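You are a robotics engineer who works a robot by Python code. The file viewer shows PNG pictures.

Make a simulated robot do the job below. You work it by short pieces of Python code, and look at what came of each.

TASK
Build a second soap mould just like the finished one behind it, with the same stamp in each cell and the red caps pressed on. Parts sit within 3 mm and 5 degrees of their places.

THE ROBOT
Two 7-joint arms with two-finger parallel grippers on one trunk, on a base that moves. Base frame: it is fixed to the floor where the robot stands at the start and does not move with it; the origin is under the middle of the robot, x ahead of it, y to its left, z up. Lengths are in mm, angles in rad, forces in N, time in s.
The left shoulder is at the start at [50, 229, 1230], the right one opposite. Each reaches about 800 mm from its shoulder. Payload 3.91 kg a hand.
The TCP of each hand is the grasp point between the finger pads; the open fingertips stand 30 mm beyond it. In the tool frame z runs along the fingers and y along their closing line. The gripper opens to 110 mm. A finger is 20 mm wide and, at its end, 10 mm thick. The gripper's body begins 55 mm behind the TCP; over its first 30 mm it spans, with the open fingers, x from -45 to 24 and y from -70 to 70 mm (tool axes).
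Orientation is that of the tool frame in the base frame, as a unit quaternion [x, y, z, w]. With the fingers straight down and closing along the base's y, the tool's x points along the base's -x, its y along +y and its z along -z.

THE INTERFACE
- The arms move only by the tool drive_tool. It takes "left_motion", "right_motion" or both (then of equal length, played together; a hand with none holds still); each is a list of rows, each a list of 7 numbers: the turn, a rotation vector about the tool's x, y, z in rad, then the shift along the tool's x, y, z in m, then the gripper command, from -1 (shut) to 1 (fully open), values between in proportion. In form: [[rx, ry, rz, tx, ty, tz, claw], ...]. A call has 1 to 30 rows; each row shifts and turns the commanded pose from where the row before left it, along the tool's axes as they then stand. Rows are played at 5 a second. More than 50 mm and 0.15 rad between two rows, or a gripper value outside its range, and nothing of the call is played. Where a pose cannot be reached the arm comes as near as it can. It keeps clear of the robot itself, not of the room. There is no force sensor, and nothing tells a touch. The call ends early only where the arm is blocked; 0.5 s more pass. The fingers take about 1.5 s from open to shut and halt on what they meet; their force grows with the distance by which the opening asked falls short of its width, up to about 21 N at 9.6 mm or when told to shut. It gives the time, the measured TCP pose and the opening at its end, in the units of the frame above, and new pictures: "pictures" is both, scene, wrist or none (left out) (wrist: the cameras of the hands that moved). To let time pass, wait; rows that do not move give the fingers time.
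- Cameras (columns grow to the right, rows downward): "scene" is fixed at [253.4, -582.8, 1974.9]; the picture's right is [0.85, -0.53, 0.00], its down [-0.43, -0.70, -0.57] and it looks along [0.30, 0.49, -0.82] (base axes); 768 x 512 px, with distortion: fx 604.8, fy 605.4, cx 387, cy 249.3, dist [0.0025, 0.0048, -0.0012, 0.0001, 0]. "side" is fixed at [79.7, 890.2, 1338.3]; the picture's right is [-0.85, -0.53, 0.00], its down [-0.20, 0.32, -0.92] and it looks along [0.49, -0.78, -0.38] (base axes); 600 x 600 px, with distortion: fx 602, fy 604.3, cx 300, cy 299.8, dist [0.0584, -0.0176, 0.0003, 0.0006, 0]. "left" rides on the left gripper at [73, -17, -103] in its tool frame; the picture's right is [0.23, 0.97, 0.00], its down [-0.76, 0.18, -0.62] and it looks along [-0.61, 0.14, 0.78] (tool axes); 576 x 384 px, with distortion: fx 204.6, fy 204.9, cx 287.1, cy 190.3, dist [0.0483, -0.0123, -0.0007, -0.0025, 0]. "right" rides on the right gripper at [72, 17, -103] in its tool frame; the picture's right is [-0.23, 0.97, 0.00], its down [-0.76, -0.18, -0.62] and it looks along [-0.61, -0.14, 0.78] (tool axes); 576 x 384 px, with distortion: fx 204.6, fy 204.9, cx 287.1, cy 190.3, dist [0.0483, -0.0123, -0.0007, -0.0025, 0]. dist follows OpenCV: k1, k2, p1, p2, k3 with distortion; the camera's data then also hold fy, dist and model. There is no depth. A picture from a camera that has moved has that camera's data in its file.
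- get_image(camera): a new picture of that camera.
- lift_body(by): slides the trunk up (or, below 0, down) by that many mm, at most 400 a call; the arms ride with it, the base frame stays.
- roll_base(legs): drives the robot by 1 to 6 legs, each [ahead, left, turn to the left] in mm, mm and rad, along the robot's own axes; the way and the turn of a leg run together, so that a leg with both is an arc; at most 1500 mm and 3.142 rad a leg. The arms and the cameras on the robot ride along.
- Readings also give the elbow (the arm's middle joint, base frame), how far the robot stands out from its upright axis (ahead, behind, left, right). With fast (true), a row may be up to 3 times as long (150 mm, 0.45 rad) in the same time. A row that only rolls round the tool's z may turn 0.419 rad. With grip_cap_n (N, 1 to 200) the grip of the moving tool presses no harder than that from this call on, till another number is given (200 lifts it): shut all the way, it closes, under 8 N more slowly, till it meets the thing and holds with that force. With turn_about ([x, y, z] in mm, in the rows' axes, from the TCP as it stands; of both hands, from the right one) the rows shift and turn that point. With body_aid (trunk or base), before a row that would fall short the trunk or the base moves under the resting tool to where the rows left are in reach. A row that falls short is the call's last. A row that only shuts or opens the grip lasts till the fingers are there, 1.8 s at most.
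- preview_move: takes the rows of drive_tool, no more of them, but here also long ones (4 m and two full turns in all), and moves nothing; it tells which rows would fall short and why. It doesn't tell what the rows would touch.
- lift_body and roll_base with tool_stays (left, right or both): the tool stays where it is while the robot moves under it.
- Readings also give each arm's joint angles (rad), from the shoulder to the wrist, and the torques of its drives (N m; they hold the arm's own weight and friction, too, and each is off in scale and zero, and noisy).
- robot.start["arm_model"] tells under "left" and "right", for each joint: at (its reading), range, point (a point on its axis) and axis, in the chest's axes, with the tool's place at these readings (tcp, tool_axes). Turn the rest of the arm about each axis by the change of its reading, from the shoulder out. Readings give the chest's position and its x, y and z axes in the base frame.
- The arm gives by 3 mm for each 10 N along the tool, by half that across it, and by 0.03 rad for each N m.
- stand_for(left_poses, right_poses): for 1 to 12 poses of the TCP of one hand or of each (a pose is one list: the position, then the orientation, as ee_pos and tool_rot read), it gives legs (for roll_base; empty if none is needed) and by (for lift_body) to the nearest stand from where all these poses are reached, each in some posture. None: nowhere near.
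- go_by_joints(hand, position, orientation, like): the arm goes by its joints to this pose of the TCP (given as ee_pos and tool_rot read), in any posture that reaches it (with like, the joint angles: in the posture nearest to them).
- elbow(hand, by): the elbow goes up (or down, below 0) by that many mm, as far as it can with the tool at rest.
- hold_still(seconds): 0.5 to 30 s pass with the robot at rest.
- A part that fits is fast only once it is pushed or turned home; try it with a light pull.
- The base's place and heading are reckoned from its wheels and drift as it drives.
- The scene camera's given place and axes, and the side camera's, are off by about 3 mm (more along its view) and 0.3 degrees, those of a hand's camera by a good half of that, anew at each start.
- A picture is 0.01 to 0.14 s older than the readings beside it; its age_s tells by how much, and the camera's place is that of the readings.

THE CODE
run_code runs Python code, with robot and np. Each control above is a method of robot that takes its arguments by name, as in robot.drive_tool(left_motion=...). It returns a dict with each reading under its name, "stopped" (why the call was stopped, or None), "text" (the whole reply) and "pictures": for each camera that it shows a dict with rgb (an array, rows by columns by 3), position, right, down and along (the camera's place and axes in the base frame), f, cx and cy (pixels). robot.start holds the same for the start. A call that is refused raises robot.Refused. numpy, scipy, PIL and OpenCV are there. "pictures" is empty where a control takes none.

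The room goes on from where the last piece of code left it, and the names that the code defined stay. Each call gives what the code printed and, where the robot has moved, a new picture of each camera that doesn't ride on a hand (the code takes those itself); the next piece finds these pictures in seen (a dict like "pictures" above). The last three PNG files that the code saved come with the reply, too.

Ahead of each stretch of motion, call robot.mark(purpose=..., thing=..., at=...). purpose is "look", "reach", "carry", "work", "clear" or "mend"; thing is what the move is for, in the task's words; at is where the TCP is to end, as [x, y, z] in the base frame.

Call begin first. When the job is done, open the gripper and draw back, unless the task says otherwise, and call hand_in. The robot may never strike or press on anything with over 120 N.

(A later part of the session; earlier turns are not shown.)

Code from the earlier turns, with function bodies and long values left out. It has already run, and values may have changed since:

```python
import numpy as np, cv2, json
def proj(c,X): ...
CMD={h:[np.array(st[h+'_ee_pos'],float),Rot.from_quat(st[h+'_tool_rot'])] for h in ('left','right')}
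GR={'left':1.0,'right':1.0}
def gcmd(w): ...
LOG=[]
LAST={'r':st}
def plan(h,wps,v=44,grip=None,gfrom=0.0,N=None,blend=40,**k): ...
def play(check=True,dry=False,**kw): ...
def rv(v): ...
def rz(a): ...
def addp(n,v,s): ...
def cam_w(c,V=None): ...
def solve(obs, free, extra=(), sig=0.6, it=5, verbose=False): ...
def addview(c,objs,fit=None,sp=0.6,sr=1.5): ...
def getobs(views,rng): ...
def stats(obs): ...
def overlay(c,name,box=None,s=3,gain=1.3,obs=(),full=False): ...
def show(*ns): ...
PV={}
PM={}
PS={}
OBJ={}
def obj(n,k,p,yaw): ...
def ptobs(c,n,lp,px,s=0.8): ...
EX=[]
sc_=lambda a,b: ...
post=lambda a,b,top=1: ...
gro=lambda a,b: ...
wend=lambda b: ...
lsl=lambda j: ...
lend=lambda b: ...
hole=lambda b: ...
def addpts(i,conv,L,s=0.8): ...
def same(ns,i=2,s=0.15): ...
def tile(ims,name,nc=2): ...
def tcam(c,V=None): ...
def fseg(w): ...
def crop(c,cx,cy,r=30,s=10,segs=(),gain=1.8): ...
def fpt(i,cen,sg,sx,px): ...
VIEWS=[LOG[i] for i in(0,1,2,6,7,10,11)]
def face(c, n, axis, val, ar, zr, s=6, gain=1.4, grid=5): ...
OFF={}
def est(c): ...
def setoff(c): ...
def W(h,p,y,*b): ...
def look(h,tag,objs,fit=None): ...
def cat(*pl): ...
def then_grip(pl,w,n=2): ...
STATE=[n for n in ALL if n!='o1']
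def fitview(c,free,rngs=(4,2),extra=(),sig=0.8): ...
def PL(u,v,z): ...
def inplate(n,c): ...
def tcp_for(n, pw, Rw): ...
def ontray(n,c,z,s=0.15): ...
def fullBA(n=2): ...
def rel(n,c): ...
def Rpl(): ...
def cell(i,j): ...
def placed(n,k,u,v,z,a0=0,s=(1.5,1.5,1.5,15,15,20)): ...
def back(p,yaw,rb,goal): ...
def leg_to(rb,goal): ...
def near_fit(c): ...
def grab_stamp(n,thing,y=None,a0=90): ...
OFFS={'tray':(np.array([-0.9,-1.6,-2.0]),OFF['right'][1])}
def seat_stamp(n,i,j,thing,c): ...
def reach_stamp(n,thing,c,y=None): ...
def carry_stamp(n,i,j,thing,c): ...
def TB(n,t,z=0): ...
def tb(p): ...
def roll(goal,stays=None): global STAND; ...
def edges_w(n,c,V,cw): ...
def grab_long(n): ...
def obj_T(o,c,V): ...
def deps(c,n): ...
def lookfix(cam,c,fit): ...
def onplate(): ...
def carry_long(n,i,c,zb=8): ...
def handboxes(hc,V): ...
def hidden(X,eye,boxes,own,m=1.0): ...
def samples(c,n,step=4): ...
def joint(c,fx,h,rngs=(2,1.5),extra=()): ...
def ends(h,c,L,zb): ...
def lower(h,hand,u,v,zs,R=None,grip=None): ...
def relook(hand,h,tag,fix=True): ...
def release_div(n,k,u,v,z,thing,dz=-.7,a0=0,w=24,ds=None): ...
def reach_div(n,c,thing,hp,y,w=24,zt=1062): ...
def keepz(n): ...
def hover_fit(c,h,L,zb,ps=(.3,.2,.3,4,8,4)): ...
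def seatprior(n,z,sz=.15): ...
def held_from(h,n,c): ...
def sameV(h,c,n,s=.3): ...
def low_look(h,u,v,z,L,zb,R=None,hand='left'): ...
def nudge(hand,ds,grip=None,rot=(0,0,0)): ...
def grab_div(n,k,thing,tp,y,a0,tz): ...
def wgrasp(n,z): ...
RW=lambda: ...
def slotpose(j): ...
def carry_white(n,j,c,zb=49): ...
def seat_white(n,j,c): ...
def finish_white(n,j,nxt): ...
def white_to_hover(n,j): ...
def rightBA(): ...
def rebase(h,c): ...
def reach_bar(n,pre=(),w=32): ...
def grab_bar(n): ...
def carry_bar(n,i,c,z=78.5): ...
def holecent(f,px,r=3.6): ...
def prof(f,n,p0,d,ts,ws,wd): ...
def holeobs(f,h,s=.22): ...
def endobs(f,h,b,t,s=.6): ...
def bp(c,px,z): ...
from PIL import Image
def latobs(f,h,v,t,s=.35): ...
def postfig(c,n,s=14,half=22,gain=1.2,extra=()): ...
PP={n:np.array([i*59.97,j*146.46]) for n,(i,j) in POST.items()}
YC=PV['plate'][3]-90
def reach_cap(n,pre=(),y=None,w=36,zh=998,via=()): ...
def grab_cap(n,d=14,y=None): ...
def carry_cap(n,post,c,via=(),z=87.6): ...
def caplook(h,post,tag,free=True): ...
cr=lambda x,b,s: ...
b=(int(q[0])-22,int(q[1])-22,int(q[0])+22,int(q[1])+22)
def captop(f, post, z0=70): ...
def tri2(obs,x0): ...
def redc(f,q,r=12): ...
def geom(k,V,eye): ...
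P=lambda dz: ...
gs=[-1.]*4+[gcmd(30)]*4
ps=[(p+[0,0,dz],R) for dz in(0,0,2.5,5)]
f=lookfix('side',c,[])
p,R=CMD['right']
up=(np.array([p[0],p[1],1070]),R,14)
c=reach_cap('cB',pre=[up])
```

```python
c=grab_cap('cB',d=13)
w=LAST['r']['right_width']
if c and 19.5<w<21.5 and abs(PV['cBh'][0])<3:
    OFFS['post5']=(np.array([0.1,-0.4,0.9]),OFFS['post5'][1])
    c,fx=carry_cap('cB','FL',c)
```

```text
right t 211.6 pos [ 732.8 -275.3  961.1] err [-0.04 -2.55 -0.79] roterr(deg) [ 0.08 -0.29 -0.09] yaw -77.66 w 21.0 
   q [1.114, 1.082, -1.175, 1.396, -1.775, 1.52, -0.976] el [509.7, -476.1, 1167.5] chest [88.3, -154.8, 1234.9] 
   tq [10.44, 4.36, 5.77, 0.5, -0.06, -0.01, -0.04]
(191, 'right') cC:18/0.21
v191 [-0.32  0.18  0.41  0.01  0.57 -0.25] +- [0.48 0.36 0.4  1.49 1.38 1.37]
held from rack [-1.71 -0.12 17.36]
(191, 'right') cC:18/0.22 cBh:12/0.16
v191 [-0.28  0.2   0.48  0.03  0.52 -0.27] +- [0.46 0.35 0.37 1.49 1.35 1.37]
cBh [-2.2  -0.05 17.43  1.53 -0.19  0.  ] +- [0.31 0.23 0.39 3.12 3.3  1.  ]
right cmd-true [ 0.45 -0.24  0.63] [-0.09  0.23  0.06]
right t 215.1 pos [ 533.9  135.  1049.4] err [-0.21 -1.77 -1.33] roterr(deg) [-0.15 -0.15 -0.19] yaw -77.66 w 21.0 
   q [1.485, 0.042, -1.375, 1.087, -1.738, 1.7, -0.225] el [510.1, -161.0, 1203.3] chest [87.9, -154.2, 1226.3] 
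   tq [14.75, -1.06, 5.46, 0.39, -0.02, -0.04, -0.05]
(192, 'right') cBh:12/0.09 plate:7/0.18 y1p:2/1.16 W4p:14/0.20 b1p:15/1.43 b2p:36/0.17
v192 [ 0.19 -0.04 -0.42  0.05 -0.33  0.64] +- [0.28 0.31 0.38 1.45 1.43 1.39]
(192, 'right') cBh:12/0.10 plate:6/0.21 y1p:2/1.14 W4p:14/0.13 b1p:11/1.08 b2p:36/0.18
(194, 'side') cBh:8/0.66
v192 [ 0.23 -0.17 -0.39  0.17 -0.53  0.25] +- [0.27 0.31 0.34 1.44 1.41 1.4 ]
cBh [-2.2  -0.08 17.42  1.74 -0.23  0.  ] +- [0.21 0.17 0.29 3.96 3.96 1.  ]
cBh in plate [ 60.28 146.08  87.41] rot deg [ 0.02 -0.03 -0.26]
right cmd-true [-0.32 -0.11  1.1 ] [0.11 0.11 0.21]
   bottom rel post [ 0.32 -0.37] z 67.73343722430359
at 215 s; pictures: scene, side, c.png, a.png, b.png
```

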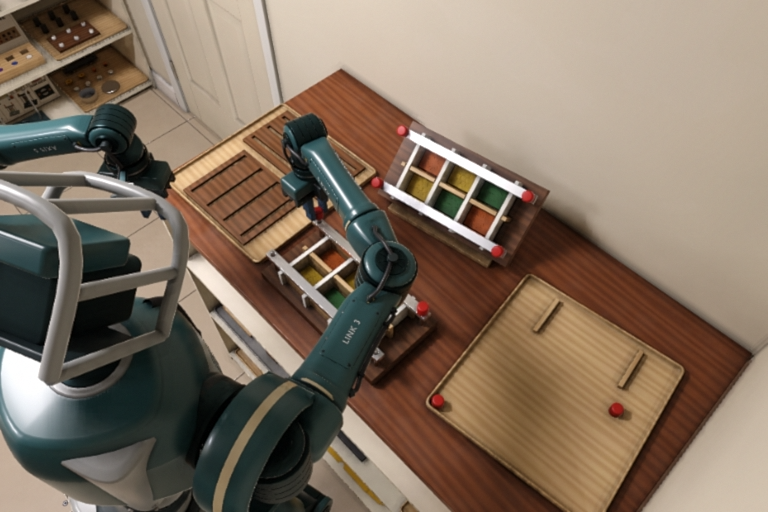

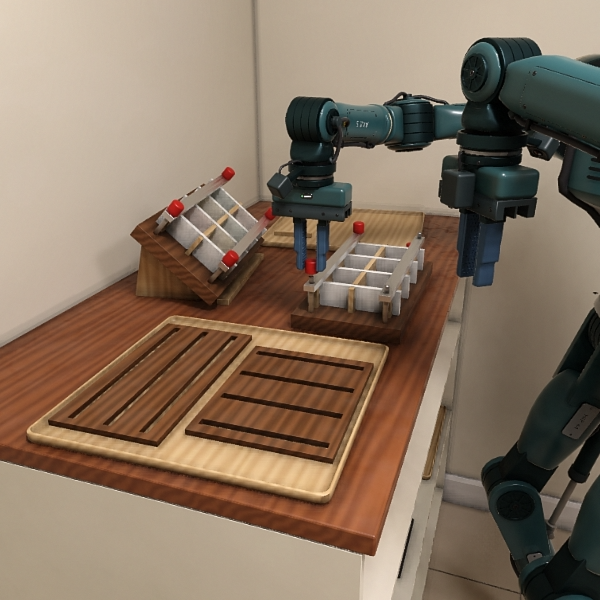

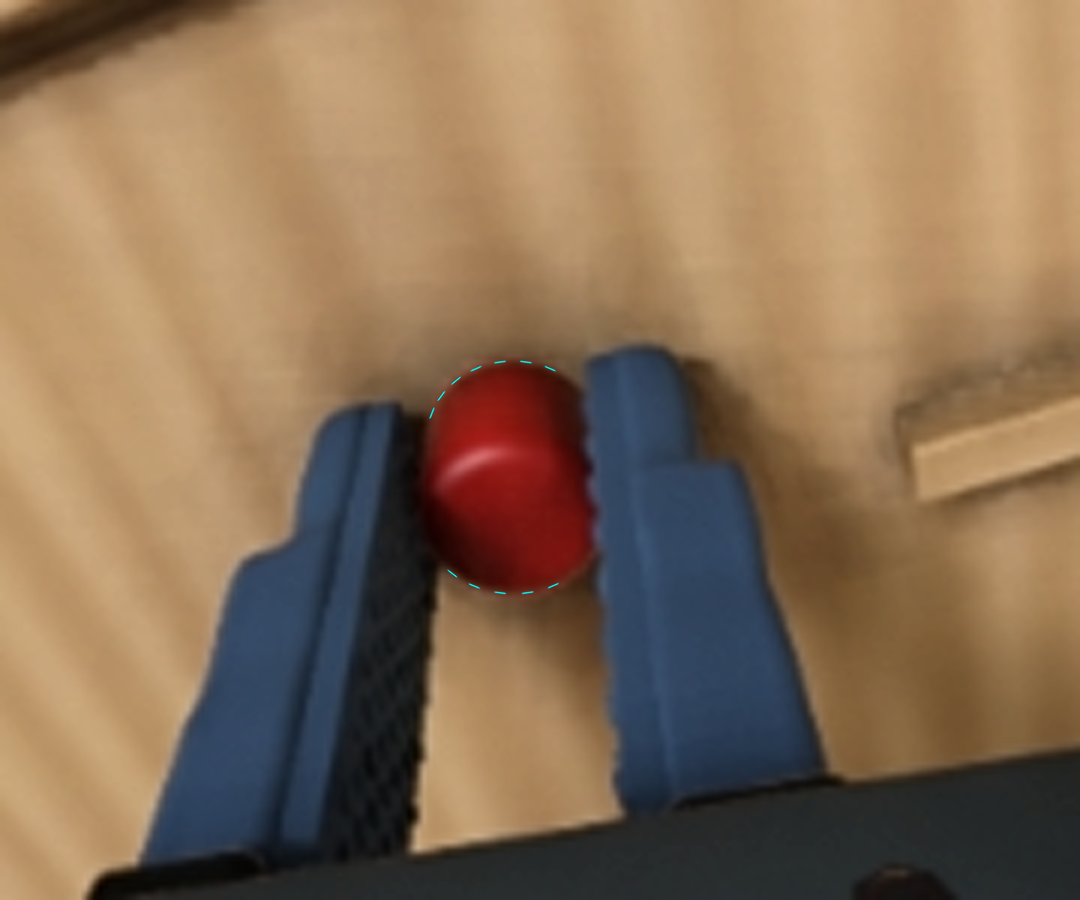

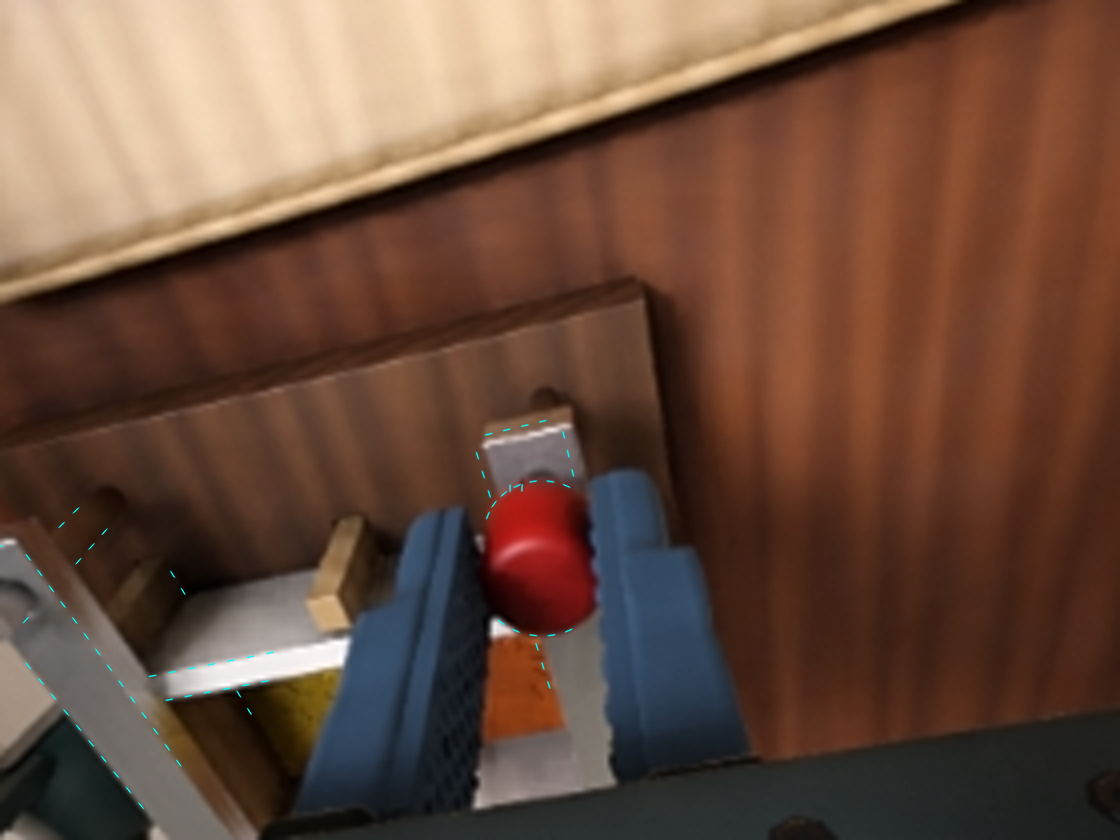

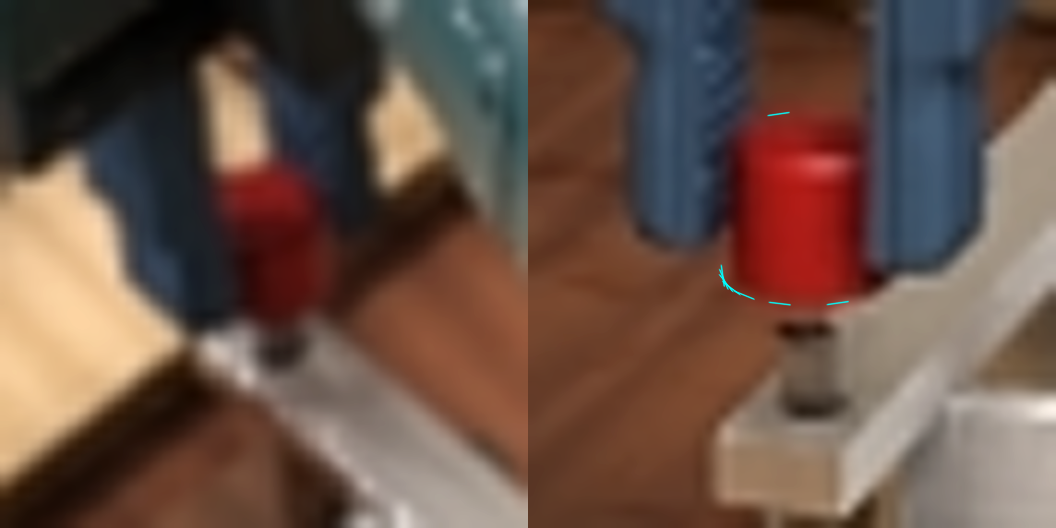

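```python
PV['b1p'][:]=[59.6,0,50,0,0,0];PM['b1p'][:]=PV['b1p'];PS['b1p'][:]=[1,1,.4,2,5,5]
vs=[x for x in LOG if x.get('id') in(161,187,158)]
fs=lookfix('side',c,['cBh','b1p','b2p','plate']);
for rg in(2.5,1.5):
    ob=getobs(vs+[c,fs],rg);solve(ob,['v%d'%c['id'],'cBh','b1p','b2p'],it=3,sig=.7)
stats(ob);show('v%d'%c['id'],'cBh','b1p','b2p');p,R=rel('cBh',c);setoff(c);print(p+R@[0,0,-19.7]-[*PP['FL'],0])
overlay(c,'a.png',(150,80,350,230),6,gain=1.2)
Image.fromarray(np.hstack([postfig(c,'FL',s=12,half=22,extra=[(3.92,0)]),postfig(c,'NL',s=12,half=22)])).save('b.png')
```

```text
(158, 'right') b2h:78/0.38 g2p:3/0.07 y2p:29/0.57 g1p:21/0.35 o2p:22/0.62 y1p:30/0.47 L2p:77/0.80 W2p:44/0.11 W3p:105/0.16 b1p:104/0.11
(161, 'right') plate:4/0.69 o1p:56/0.69 g2p:19/0.19 L2p:39/0.44 W1p:78/0.15 W2p:11/0.52 b1p:46/0.13 b2p:84/0.09 cA:24/0.18 cB:24/0.12 cC:3/0.21 cD:24/0.34
(187, 'right') plate:9/0.30 o1p:42/0.12 g2p:32/0.12 L2p:65/0.13 W1p:73/0.12 b1p:76/0.27 b2p:111/0.07 cAp:16/0.14
(192, 'right') cBh:12/0.08 plate:8/0.24 y1p:2/0.87 W4p:15/0.07 b1p:15/0.23 b2p:37/0.20
(195, 'side') cBh:8/0.51 b1p:44/0.10 b2p:55/0.13 plate:30/0.21
v192 [-0.03 -0.34 -0.33  0.38 -0.48  0.36] +- [0.26 0.29 0.34 1.42 1.41 1.33]
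cBh [-2.2  -0.09 17.41  1.77 -0.27 -0.  ] +- [0.2  0.17 0.28 3.95 3.95 1.  ]
b1p [59.64 -1.03 49.73 -1.22 -4.29  0.04] +- [0.09 0.2  0.11 1.12 3.53 0.86]
b2p [-59.87  -0.32  49.18   0.63  -5.4   -0.86] +- [0.08 0.31 0.12 1.35 5.35 1.08]
cBh in plate [ 59.99 145.97  87.48] rot deg [ 0.03 -0.03 -0.25]
right cmd-true [-0.06  0.07  1.04] [0.1  0.1  0.21]
[ 0.03 -0.48 67.78]
at 215 s; pictures: a.png, b.png
```

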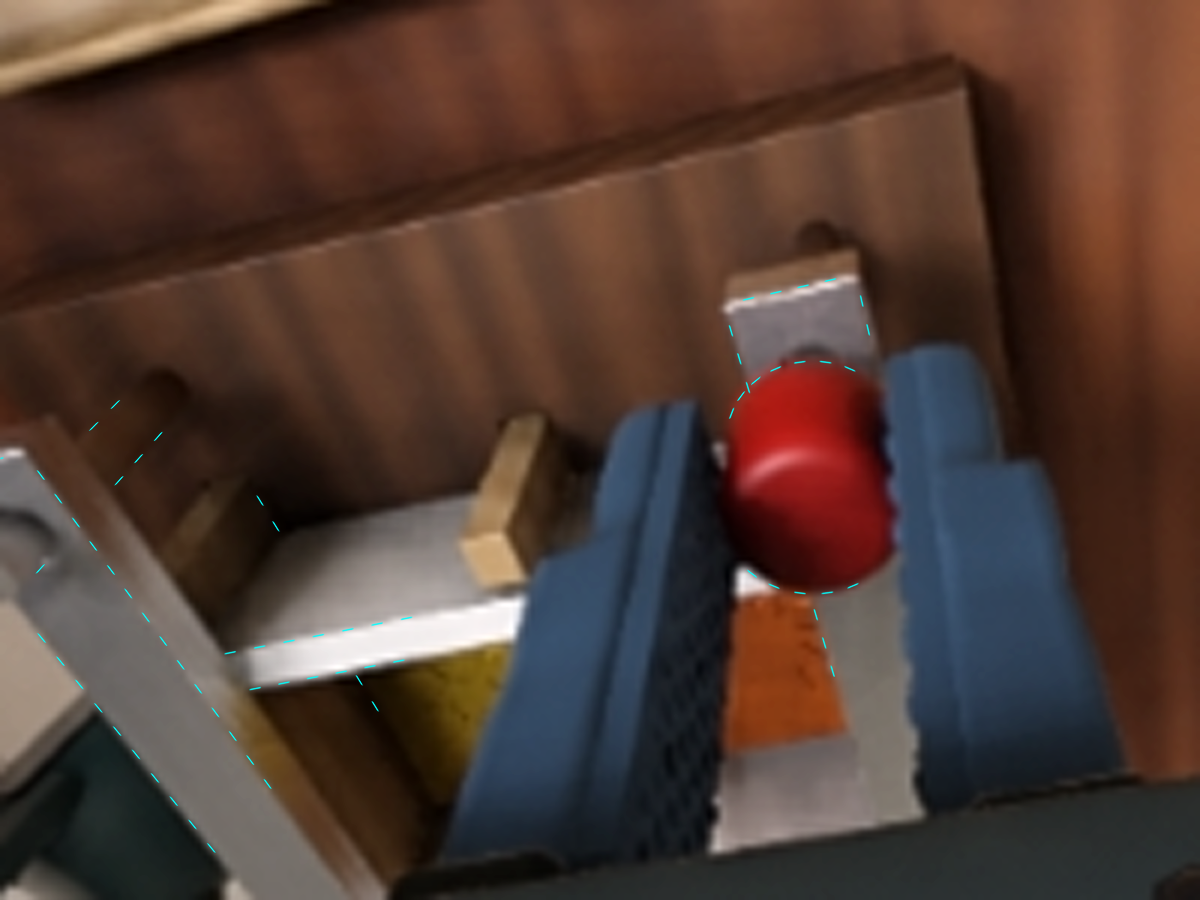

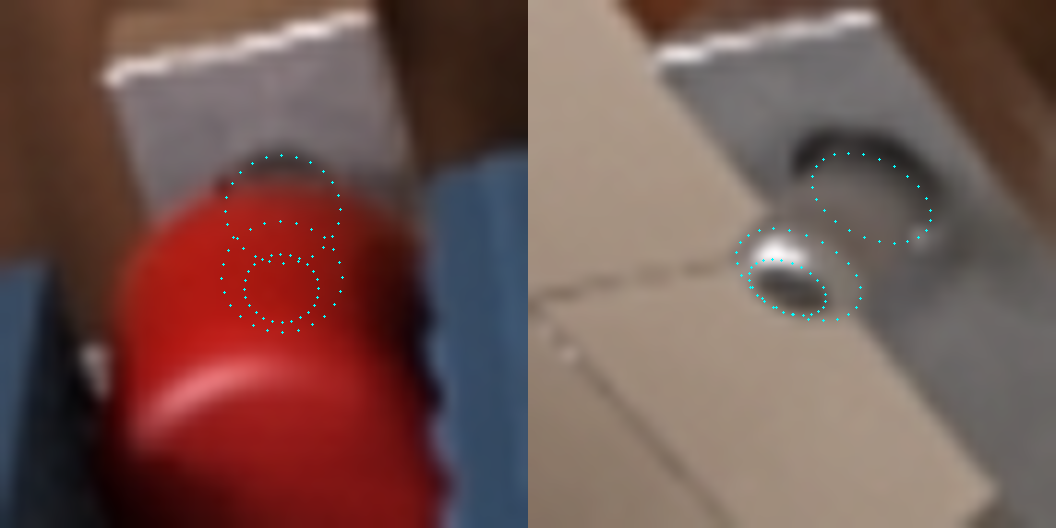

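```python
def set_cap(n,post,yaw=0):
    h=n+'h';Rw=Rpl()@rz(np.radians(yaw))
    robot.mark(purpose='carry',thing='red cap',at=tcp_for(h,PL(*PP[post],70),Rw)[0].tolist())
    r=lower(h,'right',*PP[post],[84.5,81,76,71.5,70.3],R=Rw)
    if not r: return
    PS[h][2]=2.;PS[h][0]=.15;z0=PV[h][2]
    c=look('right','down '+n,STATE+[h],[h,'plate']+onplate());fitview(c,[h],rngs=(3,2));p,R=rel(h,c);setoff(c)
    overlay(c,'a.png',(170,80,380,230),5,gain=1.2)
    if p[2]>72 or abs(PV[h][2]-z0)>1.5: print('NOT DOWN');return
    r=play(right=([tuple(CMD['right'])],[gcmd(29)]))
    m=n+'p';OBJ[m]=dict(k='cap',p=m,on='plate');addp(m,[*PP[post],69.6,0,0,0],[.6,.6,1,5,5,1]);STATE.append(m)
    return capcheck(m,post,'loose')
def capcheck(m,post,tag):
    c=look('right',m+' '+tag,STATE,['plate']+onplate());fitview(c,[m],rngs=(3,2,1.5));setoff(c)
    f=lookfix('side',c,[]);print(tag,'captop',round(captop(f,post),2));SIDE[m,tag]=f;return c
SIDE={}
c=set_cap('cB','FL')
if c:
    q=proj(cam_w(SIDE['cBp','loose'],PV),PL(*PP['FL'],62))[0];b=(int(q[0])-22,int(q[1])-22,int(q[0])+22,int(q[1])+22)
    Image.fromarray(cr(SIDE['cBp','loose'],b,12)).save('b.png')
```

```text
right t 216.4 pos [ 534.4  135.5 1033. ] err [ 0.42 -1.75 -0.55] roterr(deg) [-0.05 -0.08  0.13] yaw -77.09 w 21.0 
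   q [1.461, 0.042, -1.389, 1.087, -1.752, 1.674, -0.236] el [511.2, -162.5, 1194.3] chest [88.0, -154.1, 1226.3] 
   tq [14.48, -0.32, 5.03, 0.73, -0.07, -0.09, 0.0]
(196, 'right') cBh:12/0.14 plate:9/0.30 y1p:2/0.98 W4p:18/0.10 b1p:12/0.17 b2p:37/0.15
v196 [-0.71 -0.04 -0.05  0.23  0.01 -0.29] +- [0.25 0.25 0.33 1.43 1.4  1.29]
cBh [-2.21 -0.05 17.42  1.56 -0.38 -0.  ] +- [0.15 0.18 0.45 3.96 3.97 1.  ]
cBh in plate [ 60.2  146.47  71.28] rot deg [0.05 0.01 0.28]
right cmd-true [-0.25  0.03  0.05] [ 0.05  0.07 -0.07]
right t 217.0 pos [ 534.5  135.4 1032.9] err [ 0.52 -1.85 -0.65] roterr(deg) [-0.05 -0.08  0.13] yaw -77.09 w 28.8 
   q [1.461, 0.042, -1.389, 1.087, -1.752, 1.674, -0.236] el [511.2, -162.5, 1194.3] chest [88.0, -154.1, 1226.3] 
   tq [14.32, -0.45, 5.17, 0.43, -0.07, 0.01, -0.01]
(197, 'right') plate:9/0.29 W4p:17/0.11 b1p:20/0.28 b2p:34/0.21 cBp:16/0.07
v197 [-0.77  0.01 -0.05  0.27 -0.   -0.29] +- [0.18 0.22 0.29 1.44 1.38 1.28]
cBp [ 60.38 146.61  69.35   0.12  -0.65   0.  ] +- [0.26 0.45 0.67 4.99 4.95 1.  ]
right cmd-true [-0.29  0.08  0.15] [ 0.05  0.07 -0.07]
loose captop 71.59
at 217 s; pictures: scene, side, a.png, b.png
```

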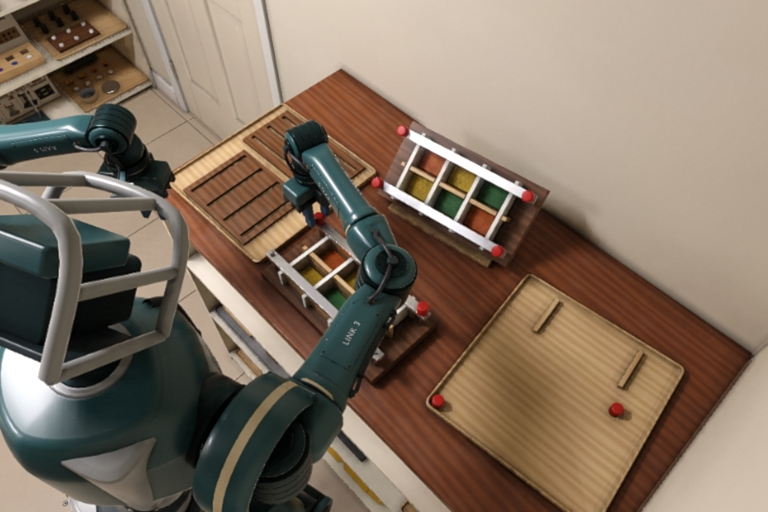

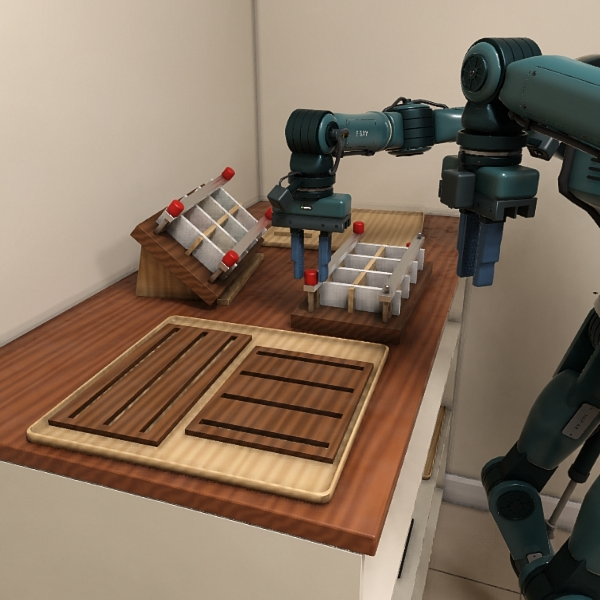

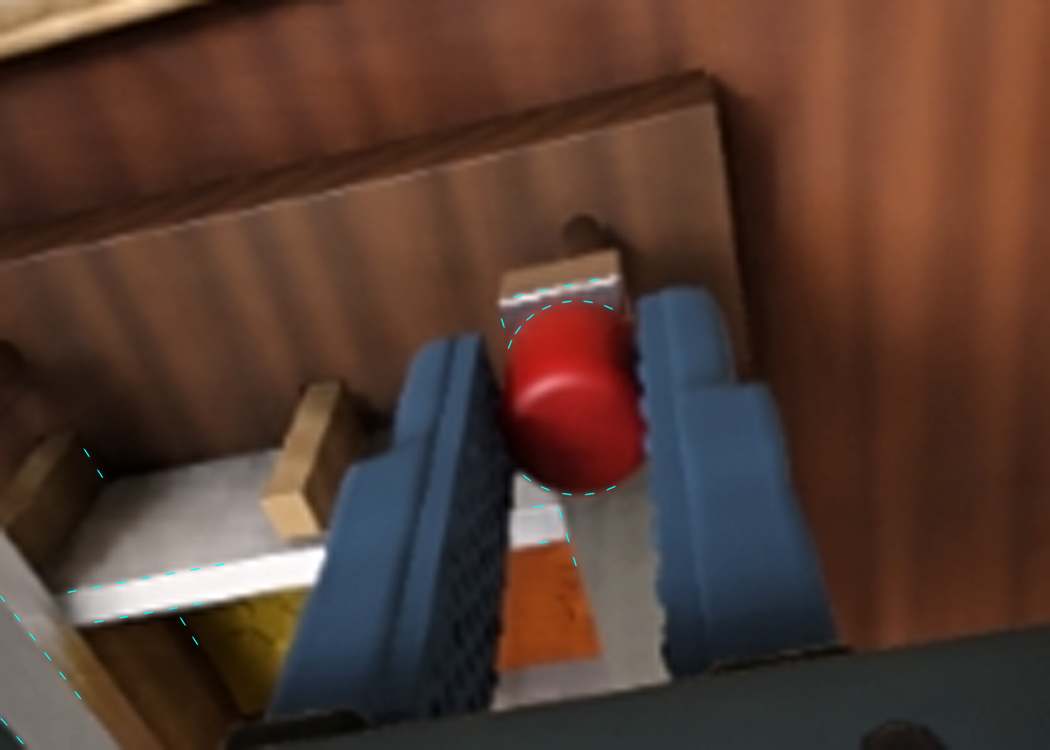

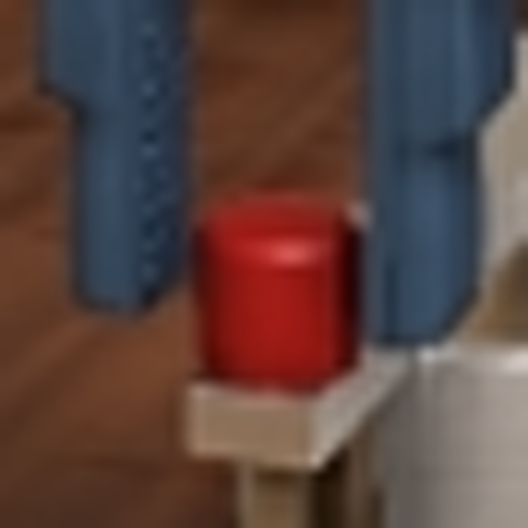

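```python
def press_cap(m,post,yaw=0,depth=15):
    global P
    g=PV[m];top=PL(g[0],g[1],69.8)
    robot.mark(purpose='work',thing='red cap',at=(top+[0,0,30]).tolist())
    P=lambda dz:W('right',top+[0,0,30+dz],YC+yaw)
    ps=[P(-4),P(4),P(4)]+[P(dz) for dz in(1,-3,-7,-11,-depth,-depth,-depth)];gs=[GR['right']]*2+[-1.]*8
    r=play(right=(ps,gs))
    if not r or r['stopped']: return
    c=look('right',m+' tip press',STATE,['plate']+[x for x in onplate() if x!=m]);fitview(c,[],rngs=(3,2));print('tips above plate',est(c)[0][2]-30-PV['plate'][2],'deflection',est(c)[0]-CMD['right'][0]+OFF['right'][0])
    SIDE[m,'press']=lookfix('side',c,[])
    ps=[P(dz) for dz in(-9,-2,4,4)];gs=[-1.]*3+[gcmd(32)]
    r=play(right=(ps,gs))
    c=capcheck(m,post,'pressed')
    q=proj(cam_w(SIDE[m,'loose'],PV),PL(*PP[post],62))[0];b=(int(q[0])-15,int(q[1])-18,int(q[0])+15,int(q[1])+18)
    Image.fromarray(np.hstack([cr(SIDE[m,k],b,14) for k in('loose','press','pressed')])).save('b.png');return c
c=press_cap('cBp','FL')
for k in('loose','pressed'):
    f=SIDE['cBp',k];q=proj(cam_w(f,PV),PL(*PP['FL'],62))[0];x,y=int(q[0]),int(q[1]);print(k,(f['rgb'][y-12:y+12,x-1:x+2].mean(1)@[1,-1,0]).round(0))
```

```text
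right t 219.9 pos [ 534.6  133.4 1045.4] err [ 0.05 -1.94 15.65] roterr(deg) [ 0.51 -0.66 -0.17] yaw -77.66 w 0.0 
   q [1.477, 0.052, -1.381, 1.103, -1.747, 1.682, -0.22] el [514.1, -167.0, 1200.7] chest [86.8, -157.6, 1225.6] 
   tq [1.09, -1.69, -2.46, -0.62, 0.53, -0.08, 0.0]
(199, 'right') plate:6/0.19 y1p:5/0.62 L2p:7/0.18 W4p:26/0.08 b1p:8/0.27 b2p:43/0.18
v199 [-0.87  0.04  0.07  0.27  0.23 -0.33] +- [0.26 0.26 0.36 1.43 1.41 1.3 ]
tips above plate 70.97283467200884 deflection [-0.5  -0.48 16.17]
right t 221.2 pos [ 534.2  132.8 1049.6] err [-0.35 -2.54  0.85] roterr(deg) [-0.3  -0.01 -0.17] yaw -77.66 w 31.8 
   q [1.487, 0.051, -1.379, 1.1, -1.733, 1.702, -0.22] el [512.9, -165.1, 1203.4] chest [88.6, -155.4, 1225.5] 
   tq [14.41, 0.0, 5.24, 0.25, -0.07, -0.06, -0.02]
(201, 'right') plate:7/0.26 W4p:17/0.07 b1p:27/0.28 b2p:37/0.15 cBp:16/0.09
v201 [-0.56 -0.64 -0.45  0.09 -0.27  0.1 ] +- [0.17 0.22 0.29 1.44 1.39 1.29]
cBp [ 60.24 146.43  69.69  -0.02  -0.58  -0.  ] +- [0.25 0.43 0.72 4.99 4.95 1.  ]
right cmd-true [ 0.58  1.27 -0.24] [0.25 0.04 0.19]
pressed captop 67.82
loose [ 38.  38.  40.  40.  44.  56.  81. 104. 120. 130. 135. 135. 133. 133. 133. 133. 133. 131. 129. 124. 116.  96.  67.  40.]
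pressed [ 40.  40.  42.  43.  51.  72.  99. 119. 129. 137. 141. 141. 141. 141. 140. 140. 139. 137. 135. 131. 121.  97.  63.  39.]
at 221 s; pictures: scene, side, b.png
```

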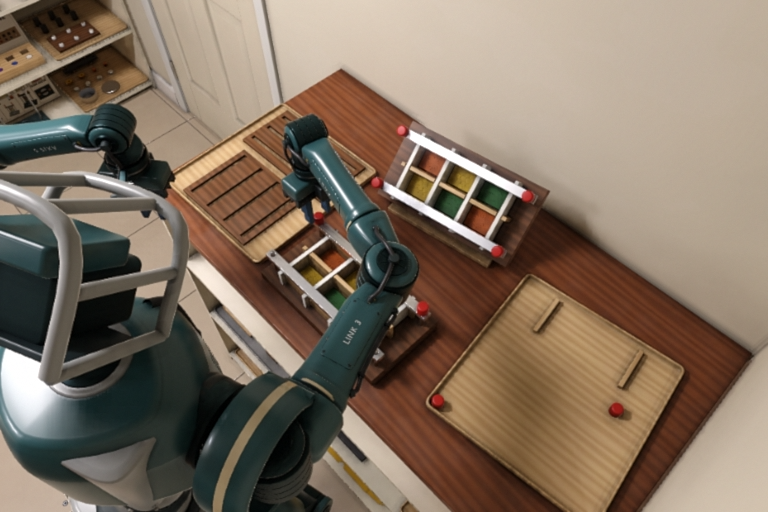

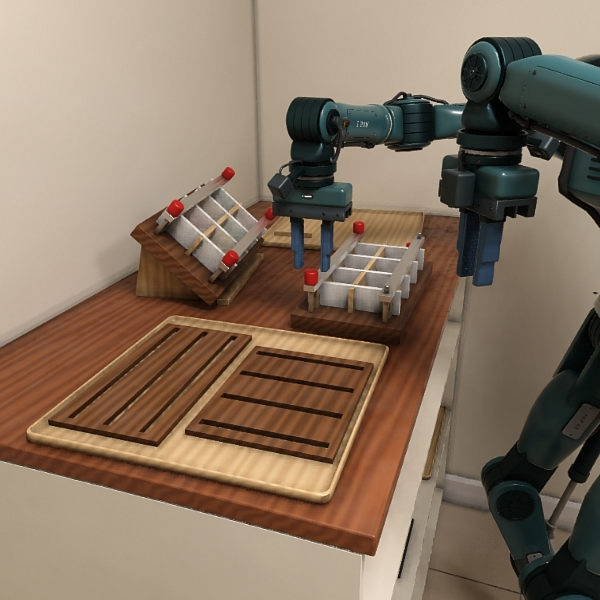

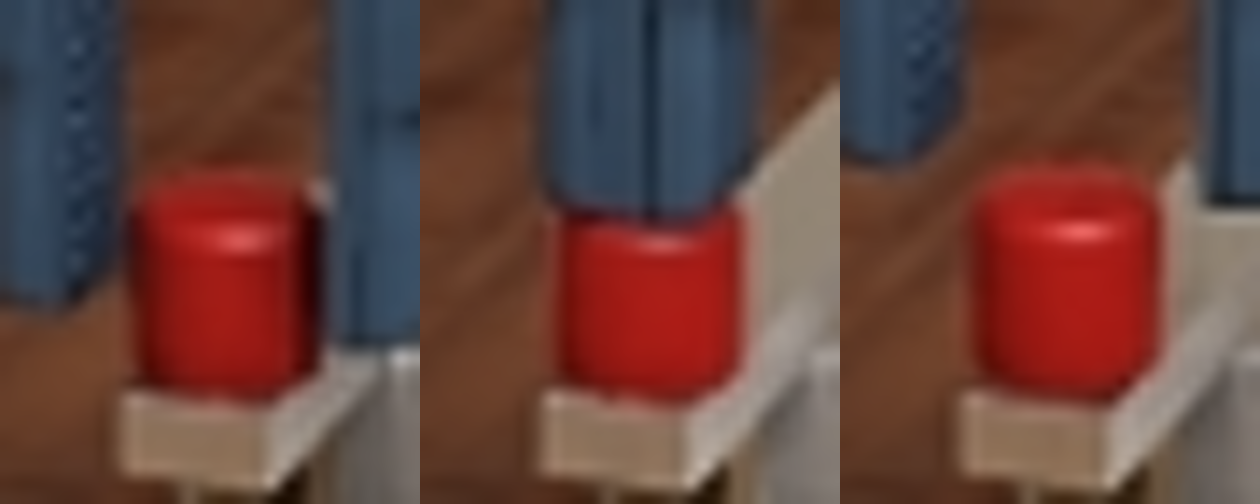

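```python
p,R=CMD['right']
up=(np.array([p[0]+2,p[1]-5,1070]),R,14)
OFF['right']=OFFS['tray5']
c=reach_cap('cD',pre=[up])
```

```text
right t 225.5 pos [ 799.8 -472.6  997.2] err [-2.05 -2.14 -1.85] roterr(deg) [ 0.05  0.03 -0.09] yaw -77.66 w 35.9 
   q [1.288, 1.197, -1.244, 0.848, -1.689, 1.55, -1.616] el [500.5, -503.6, 1197.7] chest [88.6, -155.3, 1225.5] 
   tq [8.97, 4.63, 4.56, 0.22, -0.11, -0.05, 0.07]
(203, 'right') cD:24/0.13 fing:40/0.26
v203 [ 1.15  0.78 -0.36  0.33 -0.49  0.02] +- [0.21 0.3  0.53 1.48 1.48 1.5 ]
right cmd-true [ 0.73 -1.07  1.57] [-0.11  0.07  0.09]
at 225 s; pictures: scene, side, a.png
```

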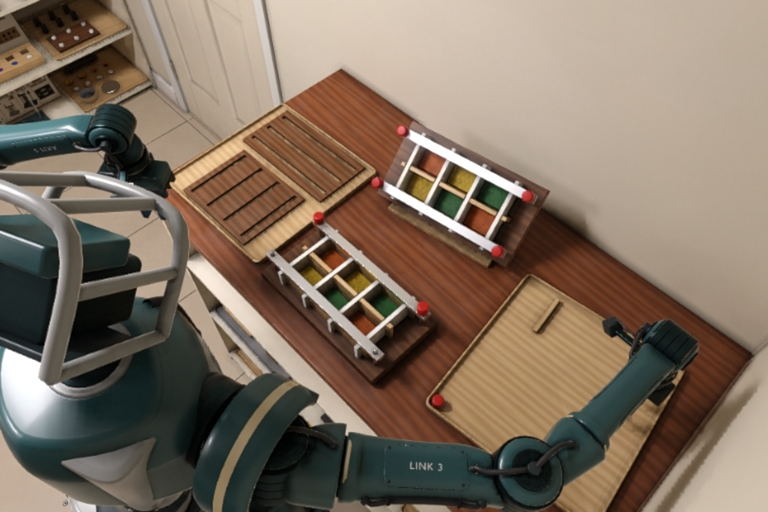

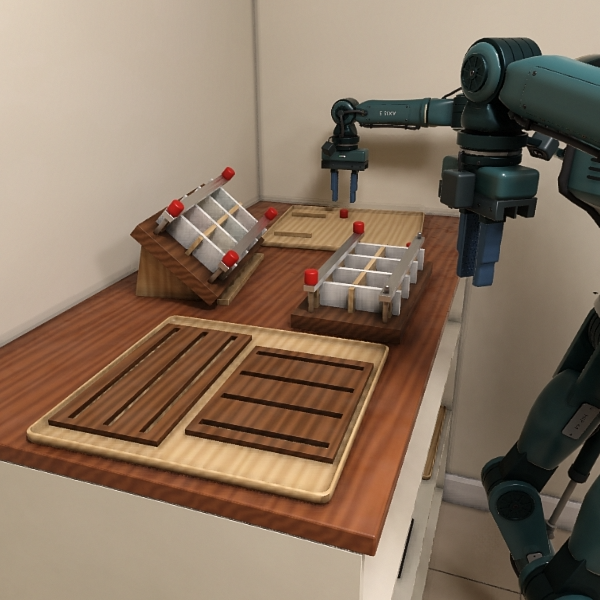

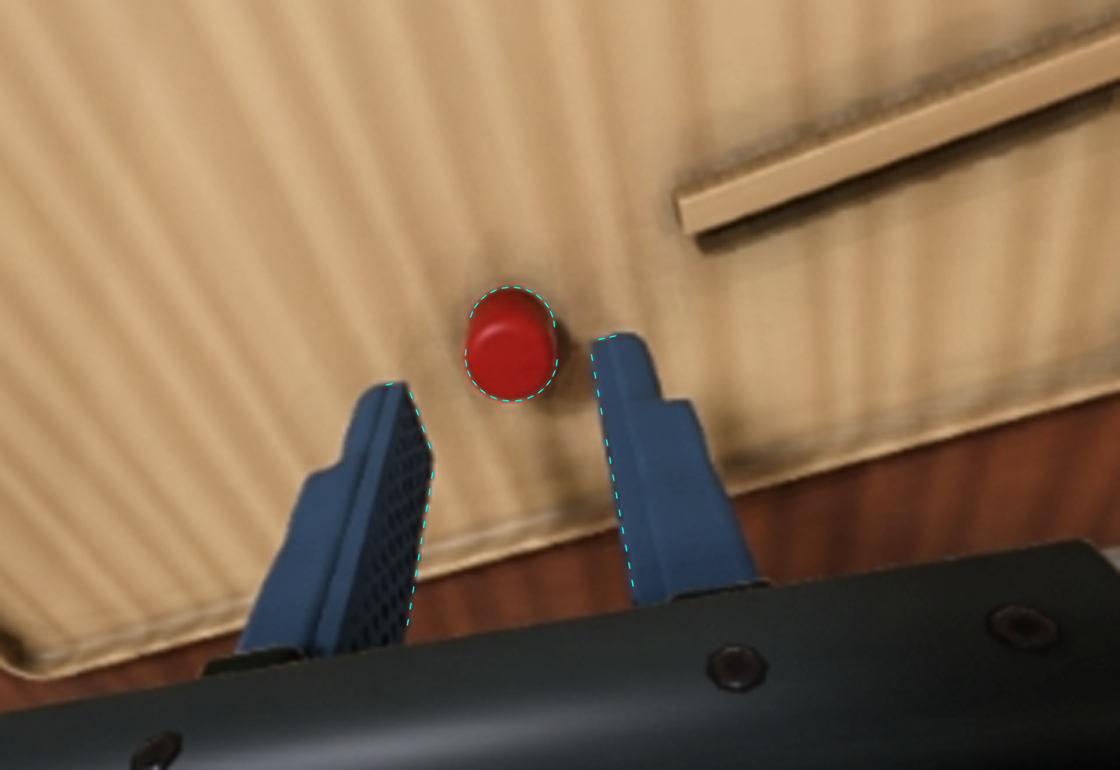

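```python
def grab_cap(n,d=13,y=None):
    y=YC if y is None else y;g=PV[n];tp=np.array([g[0],g[1],g[2]+30-d])
    robot.mark(purpose='reach',thing='red cap',at=tp.tolist())
    r=play(right=then_grip(plan('right',[W('right',tp+[0,0,22],y),W('right',tp,y)],v=20,blend=12),0,2))
    if not r: return
    STATE.remove(n);h=n+'h';OBJ[h]=dict(k='cap',p=h,held=True,a0=90);addp(h,[0,0,30-d,0,0,0],[2,.3,1.5,10,20,1])
    c=look('right','grip '+n,STATE+[h],[h])
    held_from(h,n,c);PV[h][1]=PM[h][1]=-.05;EX.append(ontray(h,c,n))
    fitview(c,[h],extra=EX[-1:],rngs=(3,2,1.5));VIEWS.append(c);setoff(c);overlay(c,'c.png',(200,80,380,230),4,gain=1.3);return c
def carry_cap(n,post,c,via=(),z=87.6,yaw=0):
    h=n+'h';PM[h][:]=PV[h];PS[h][:]=[.3,.2,.35,4,4,1]
    p0,R0_=est(c);tp,R=tcp_for(h,PL(*PP[post],z),Rpl()@rz(np.radians(yaw)))
    robot.mark(purpose='carry',thing='red cap',at=(tp-[0,0,z-70]).tolist())
    zt=1055+PV[h][2]
    a=[W('right',[p0[0],p0[1],zt],R0_,70)]
    OFF['right']=OFFS['post5']
    d=tp-p0;d[2]=0;d/=np.linalg.norm(d)
    r=play(right=plan('right',a+list(via)+[W('right',[tp[0]-6*d[0],tp[1]-6*d[1],zt],R,16),W('right',tp,R)],r0=2,r1=3))
    if not r: return None,None
    return caplook(h,post,'hover post '+post)
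c=grab_cap('cD')
w=LAST['r']['right_width']
if c and 19.5<w<21.7 and abs(PV['cDh'][0])<3.5:
    c,fx=carry_cap('cD','NL',c,yaw=-15)
```

```text
right t 227.7 pos [ 800.5 -476.1  960.7] err [-1.86 -3.1  -1.48] roterr(deg) [ 0.02  0.   -0.33] yaw -77.66 w 20.8 
   q [1.211, 1.173, -1.25, 0.801, -1.662, 1.466, -1.642] el [502.3, -498.6, 1186.4] chest [88.6, -155.4, 1225.5] 
   tq [9.12, 5.43, 4.33, -0.43, -0.07, 0.03, -0.01]
held from rack [ 1.95  0.43 17.14]
(204, 'right') cDh:12/0.21
v204 [0.   0.   0.13 0.03 0.03 0.  ] +- [0.6  0.6  0.52 1.5  1.48 1.5 ]
cDh [ 0.83  0.07 17.28 -0.04  1.13  0.  ] +- [0.34 0.24 0.53 3.16 3.3  1.  ]
right cmd-true [0.74 0.91 1.3 ] [-0.04  0.09  0.33]
right t 232.3 pos [ 416.8  106.5 1051.9] err [-0.6  -1.2   1.32] roterr(deg) [-0.08  0.29  0.03] yaw -92.43 w 20.8 
   q [1.517, 0.091, -1.459, 1.545, -1.623, 1.674, 0.454] el [517.1, -175.6, 1212.0] chest [88.2, -155.1, 1224.4] 
   tq [12.24, 0.11, 6.06, 0.15, -0.14, -0.08, -0.01]
(205, 'right') cDh:12/0.33 plate:6/0.55 y2p:2/0.91 o2p:19/0.51 y1p:12/0.67 L2p:30/0.20 W3p:33/0.06 W4p:56/0.07 b1p:81/0.19 b2p:12/0.10 cBp:14/0.42
v205 [-0.11 -1.05 -0.72 -1.71 -0.03  1.85] +- [0.15 0.16 0.23 1.2  1.31 0.95]
(205, 'right') cDh:12/0.14 plate:6/0.56 y2p:2/0.90 o2p:19/0.51 y1p:12/0.65 L2p:30/0.21 W3p:33/0.06 W4p:56/0.06 b1p:81/0.19 b2p:12/0.09 cBp:14/0.43
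(206, 'scene') cDh:5/0.08
(207, 'side') cDh:8/0.56
v205 [-0.14 -1.05 -0.65 -1.55  0.05  1.98] +- [0.15 0.15 0.21 1.19 1.29 0.94]
cDh [ 0.95  0.02 17.3   0.35  1.36 -0.  ] +- [0.19 0.17 0.27 3.96 3.95 1.  ]
cDh in plate [-60.2  146.54  88.93] rot deg [  0.07   0.33 -14.93]
right cmd-true [ 0.2  -0.3  -0.45] [ 0.13 -0.28 -0.12]
   bottom rel post [-0.34  0.12] z 69.26184385473324
at 232 s; pictures: scene, side, c.png, a.png, b.png
```

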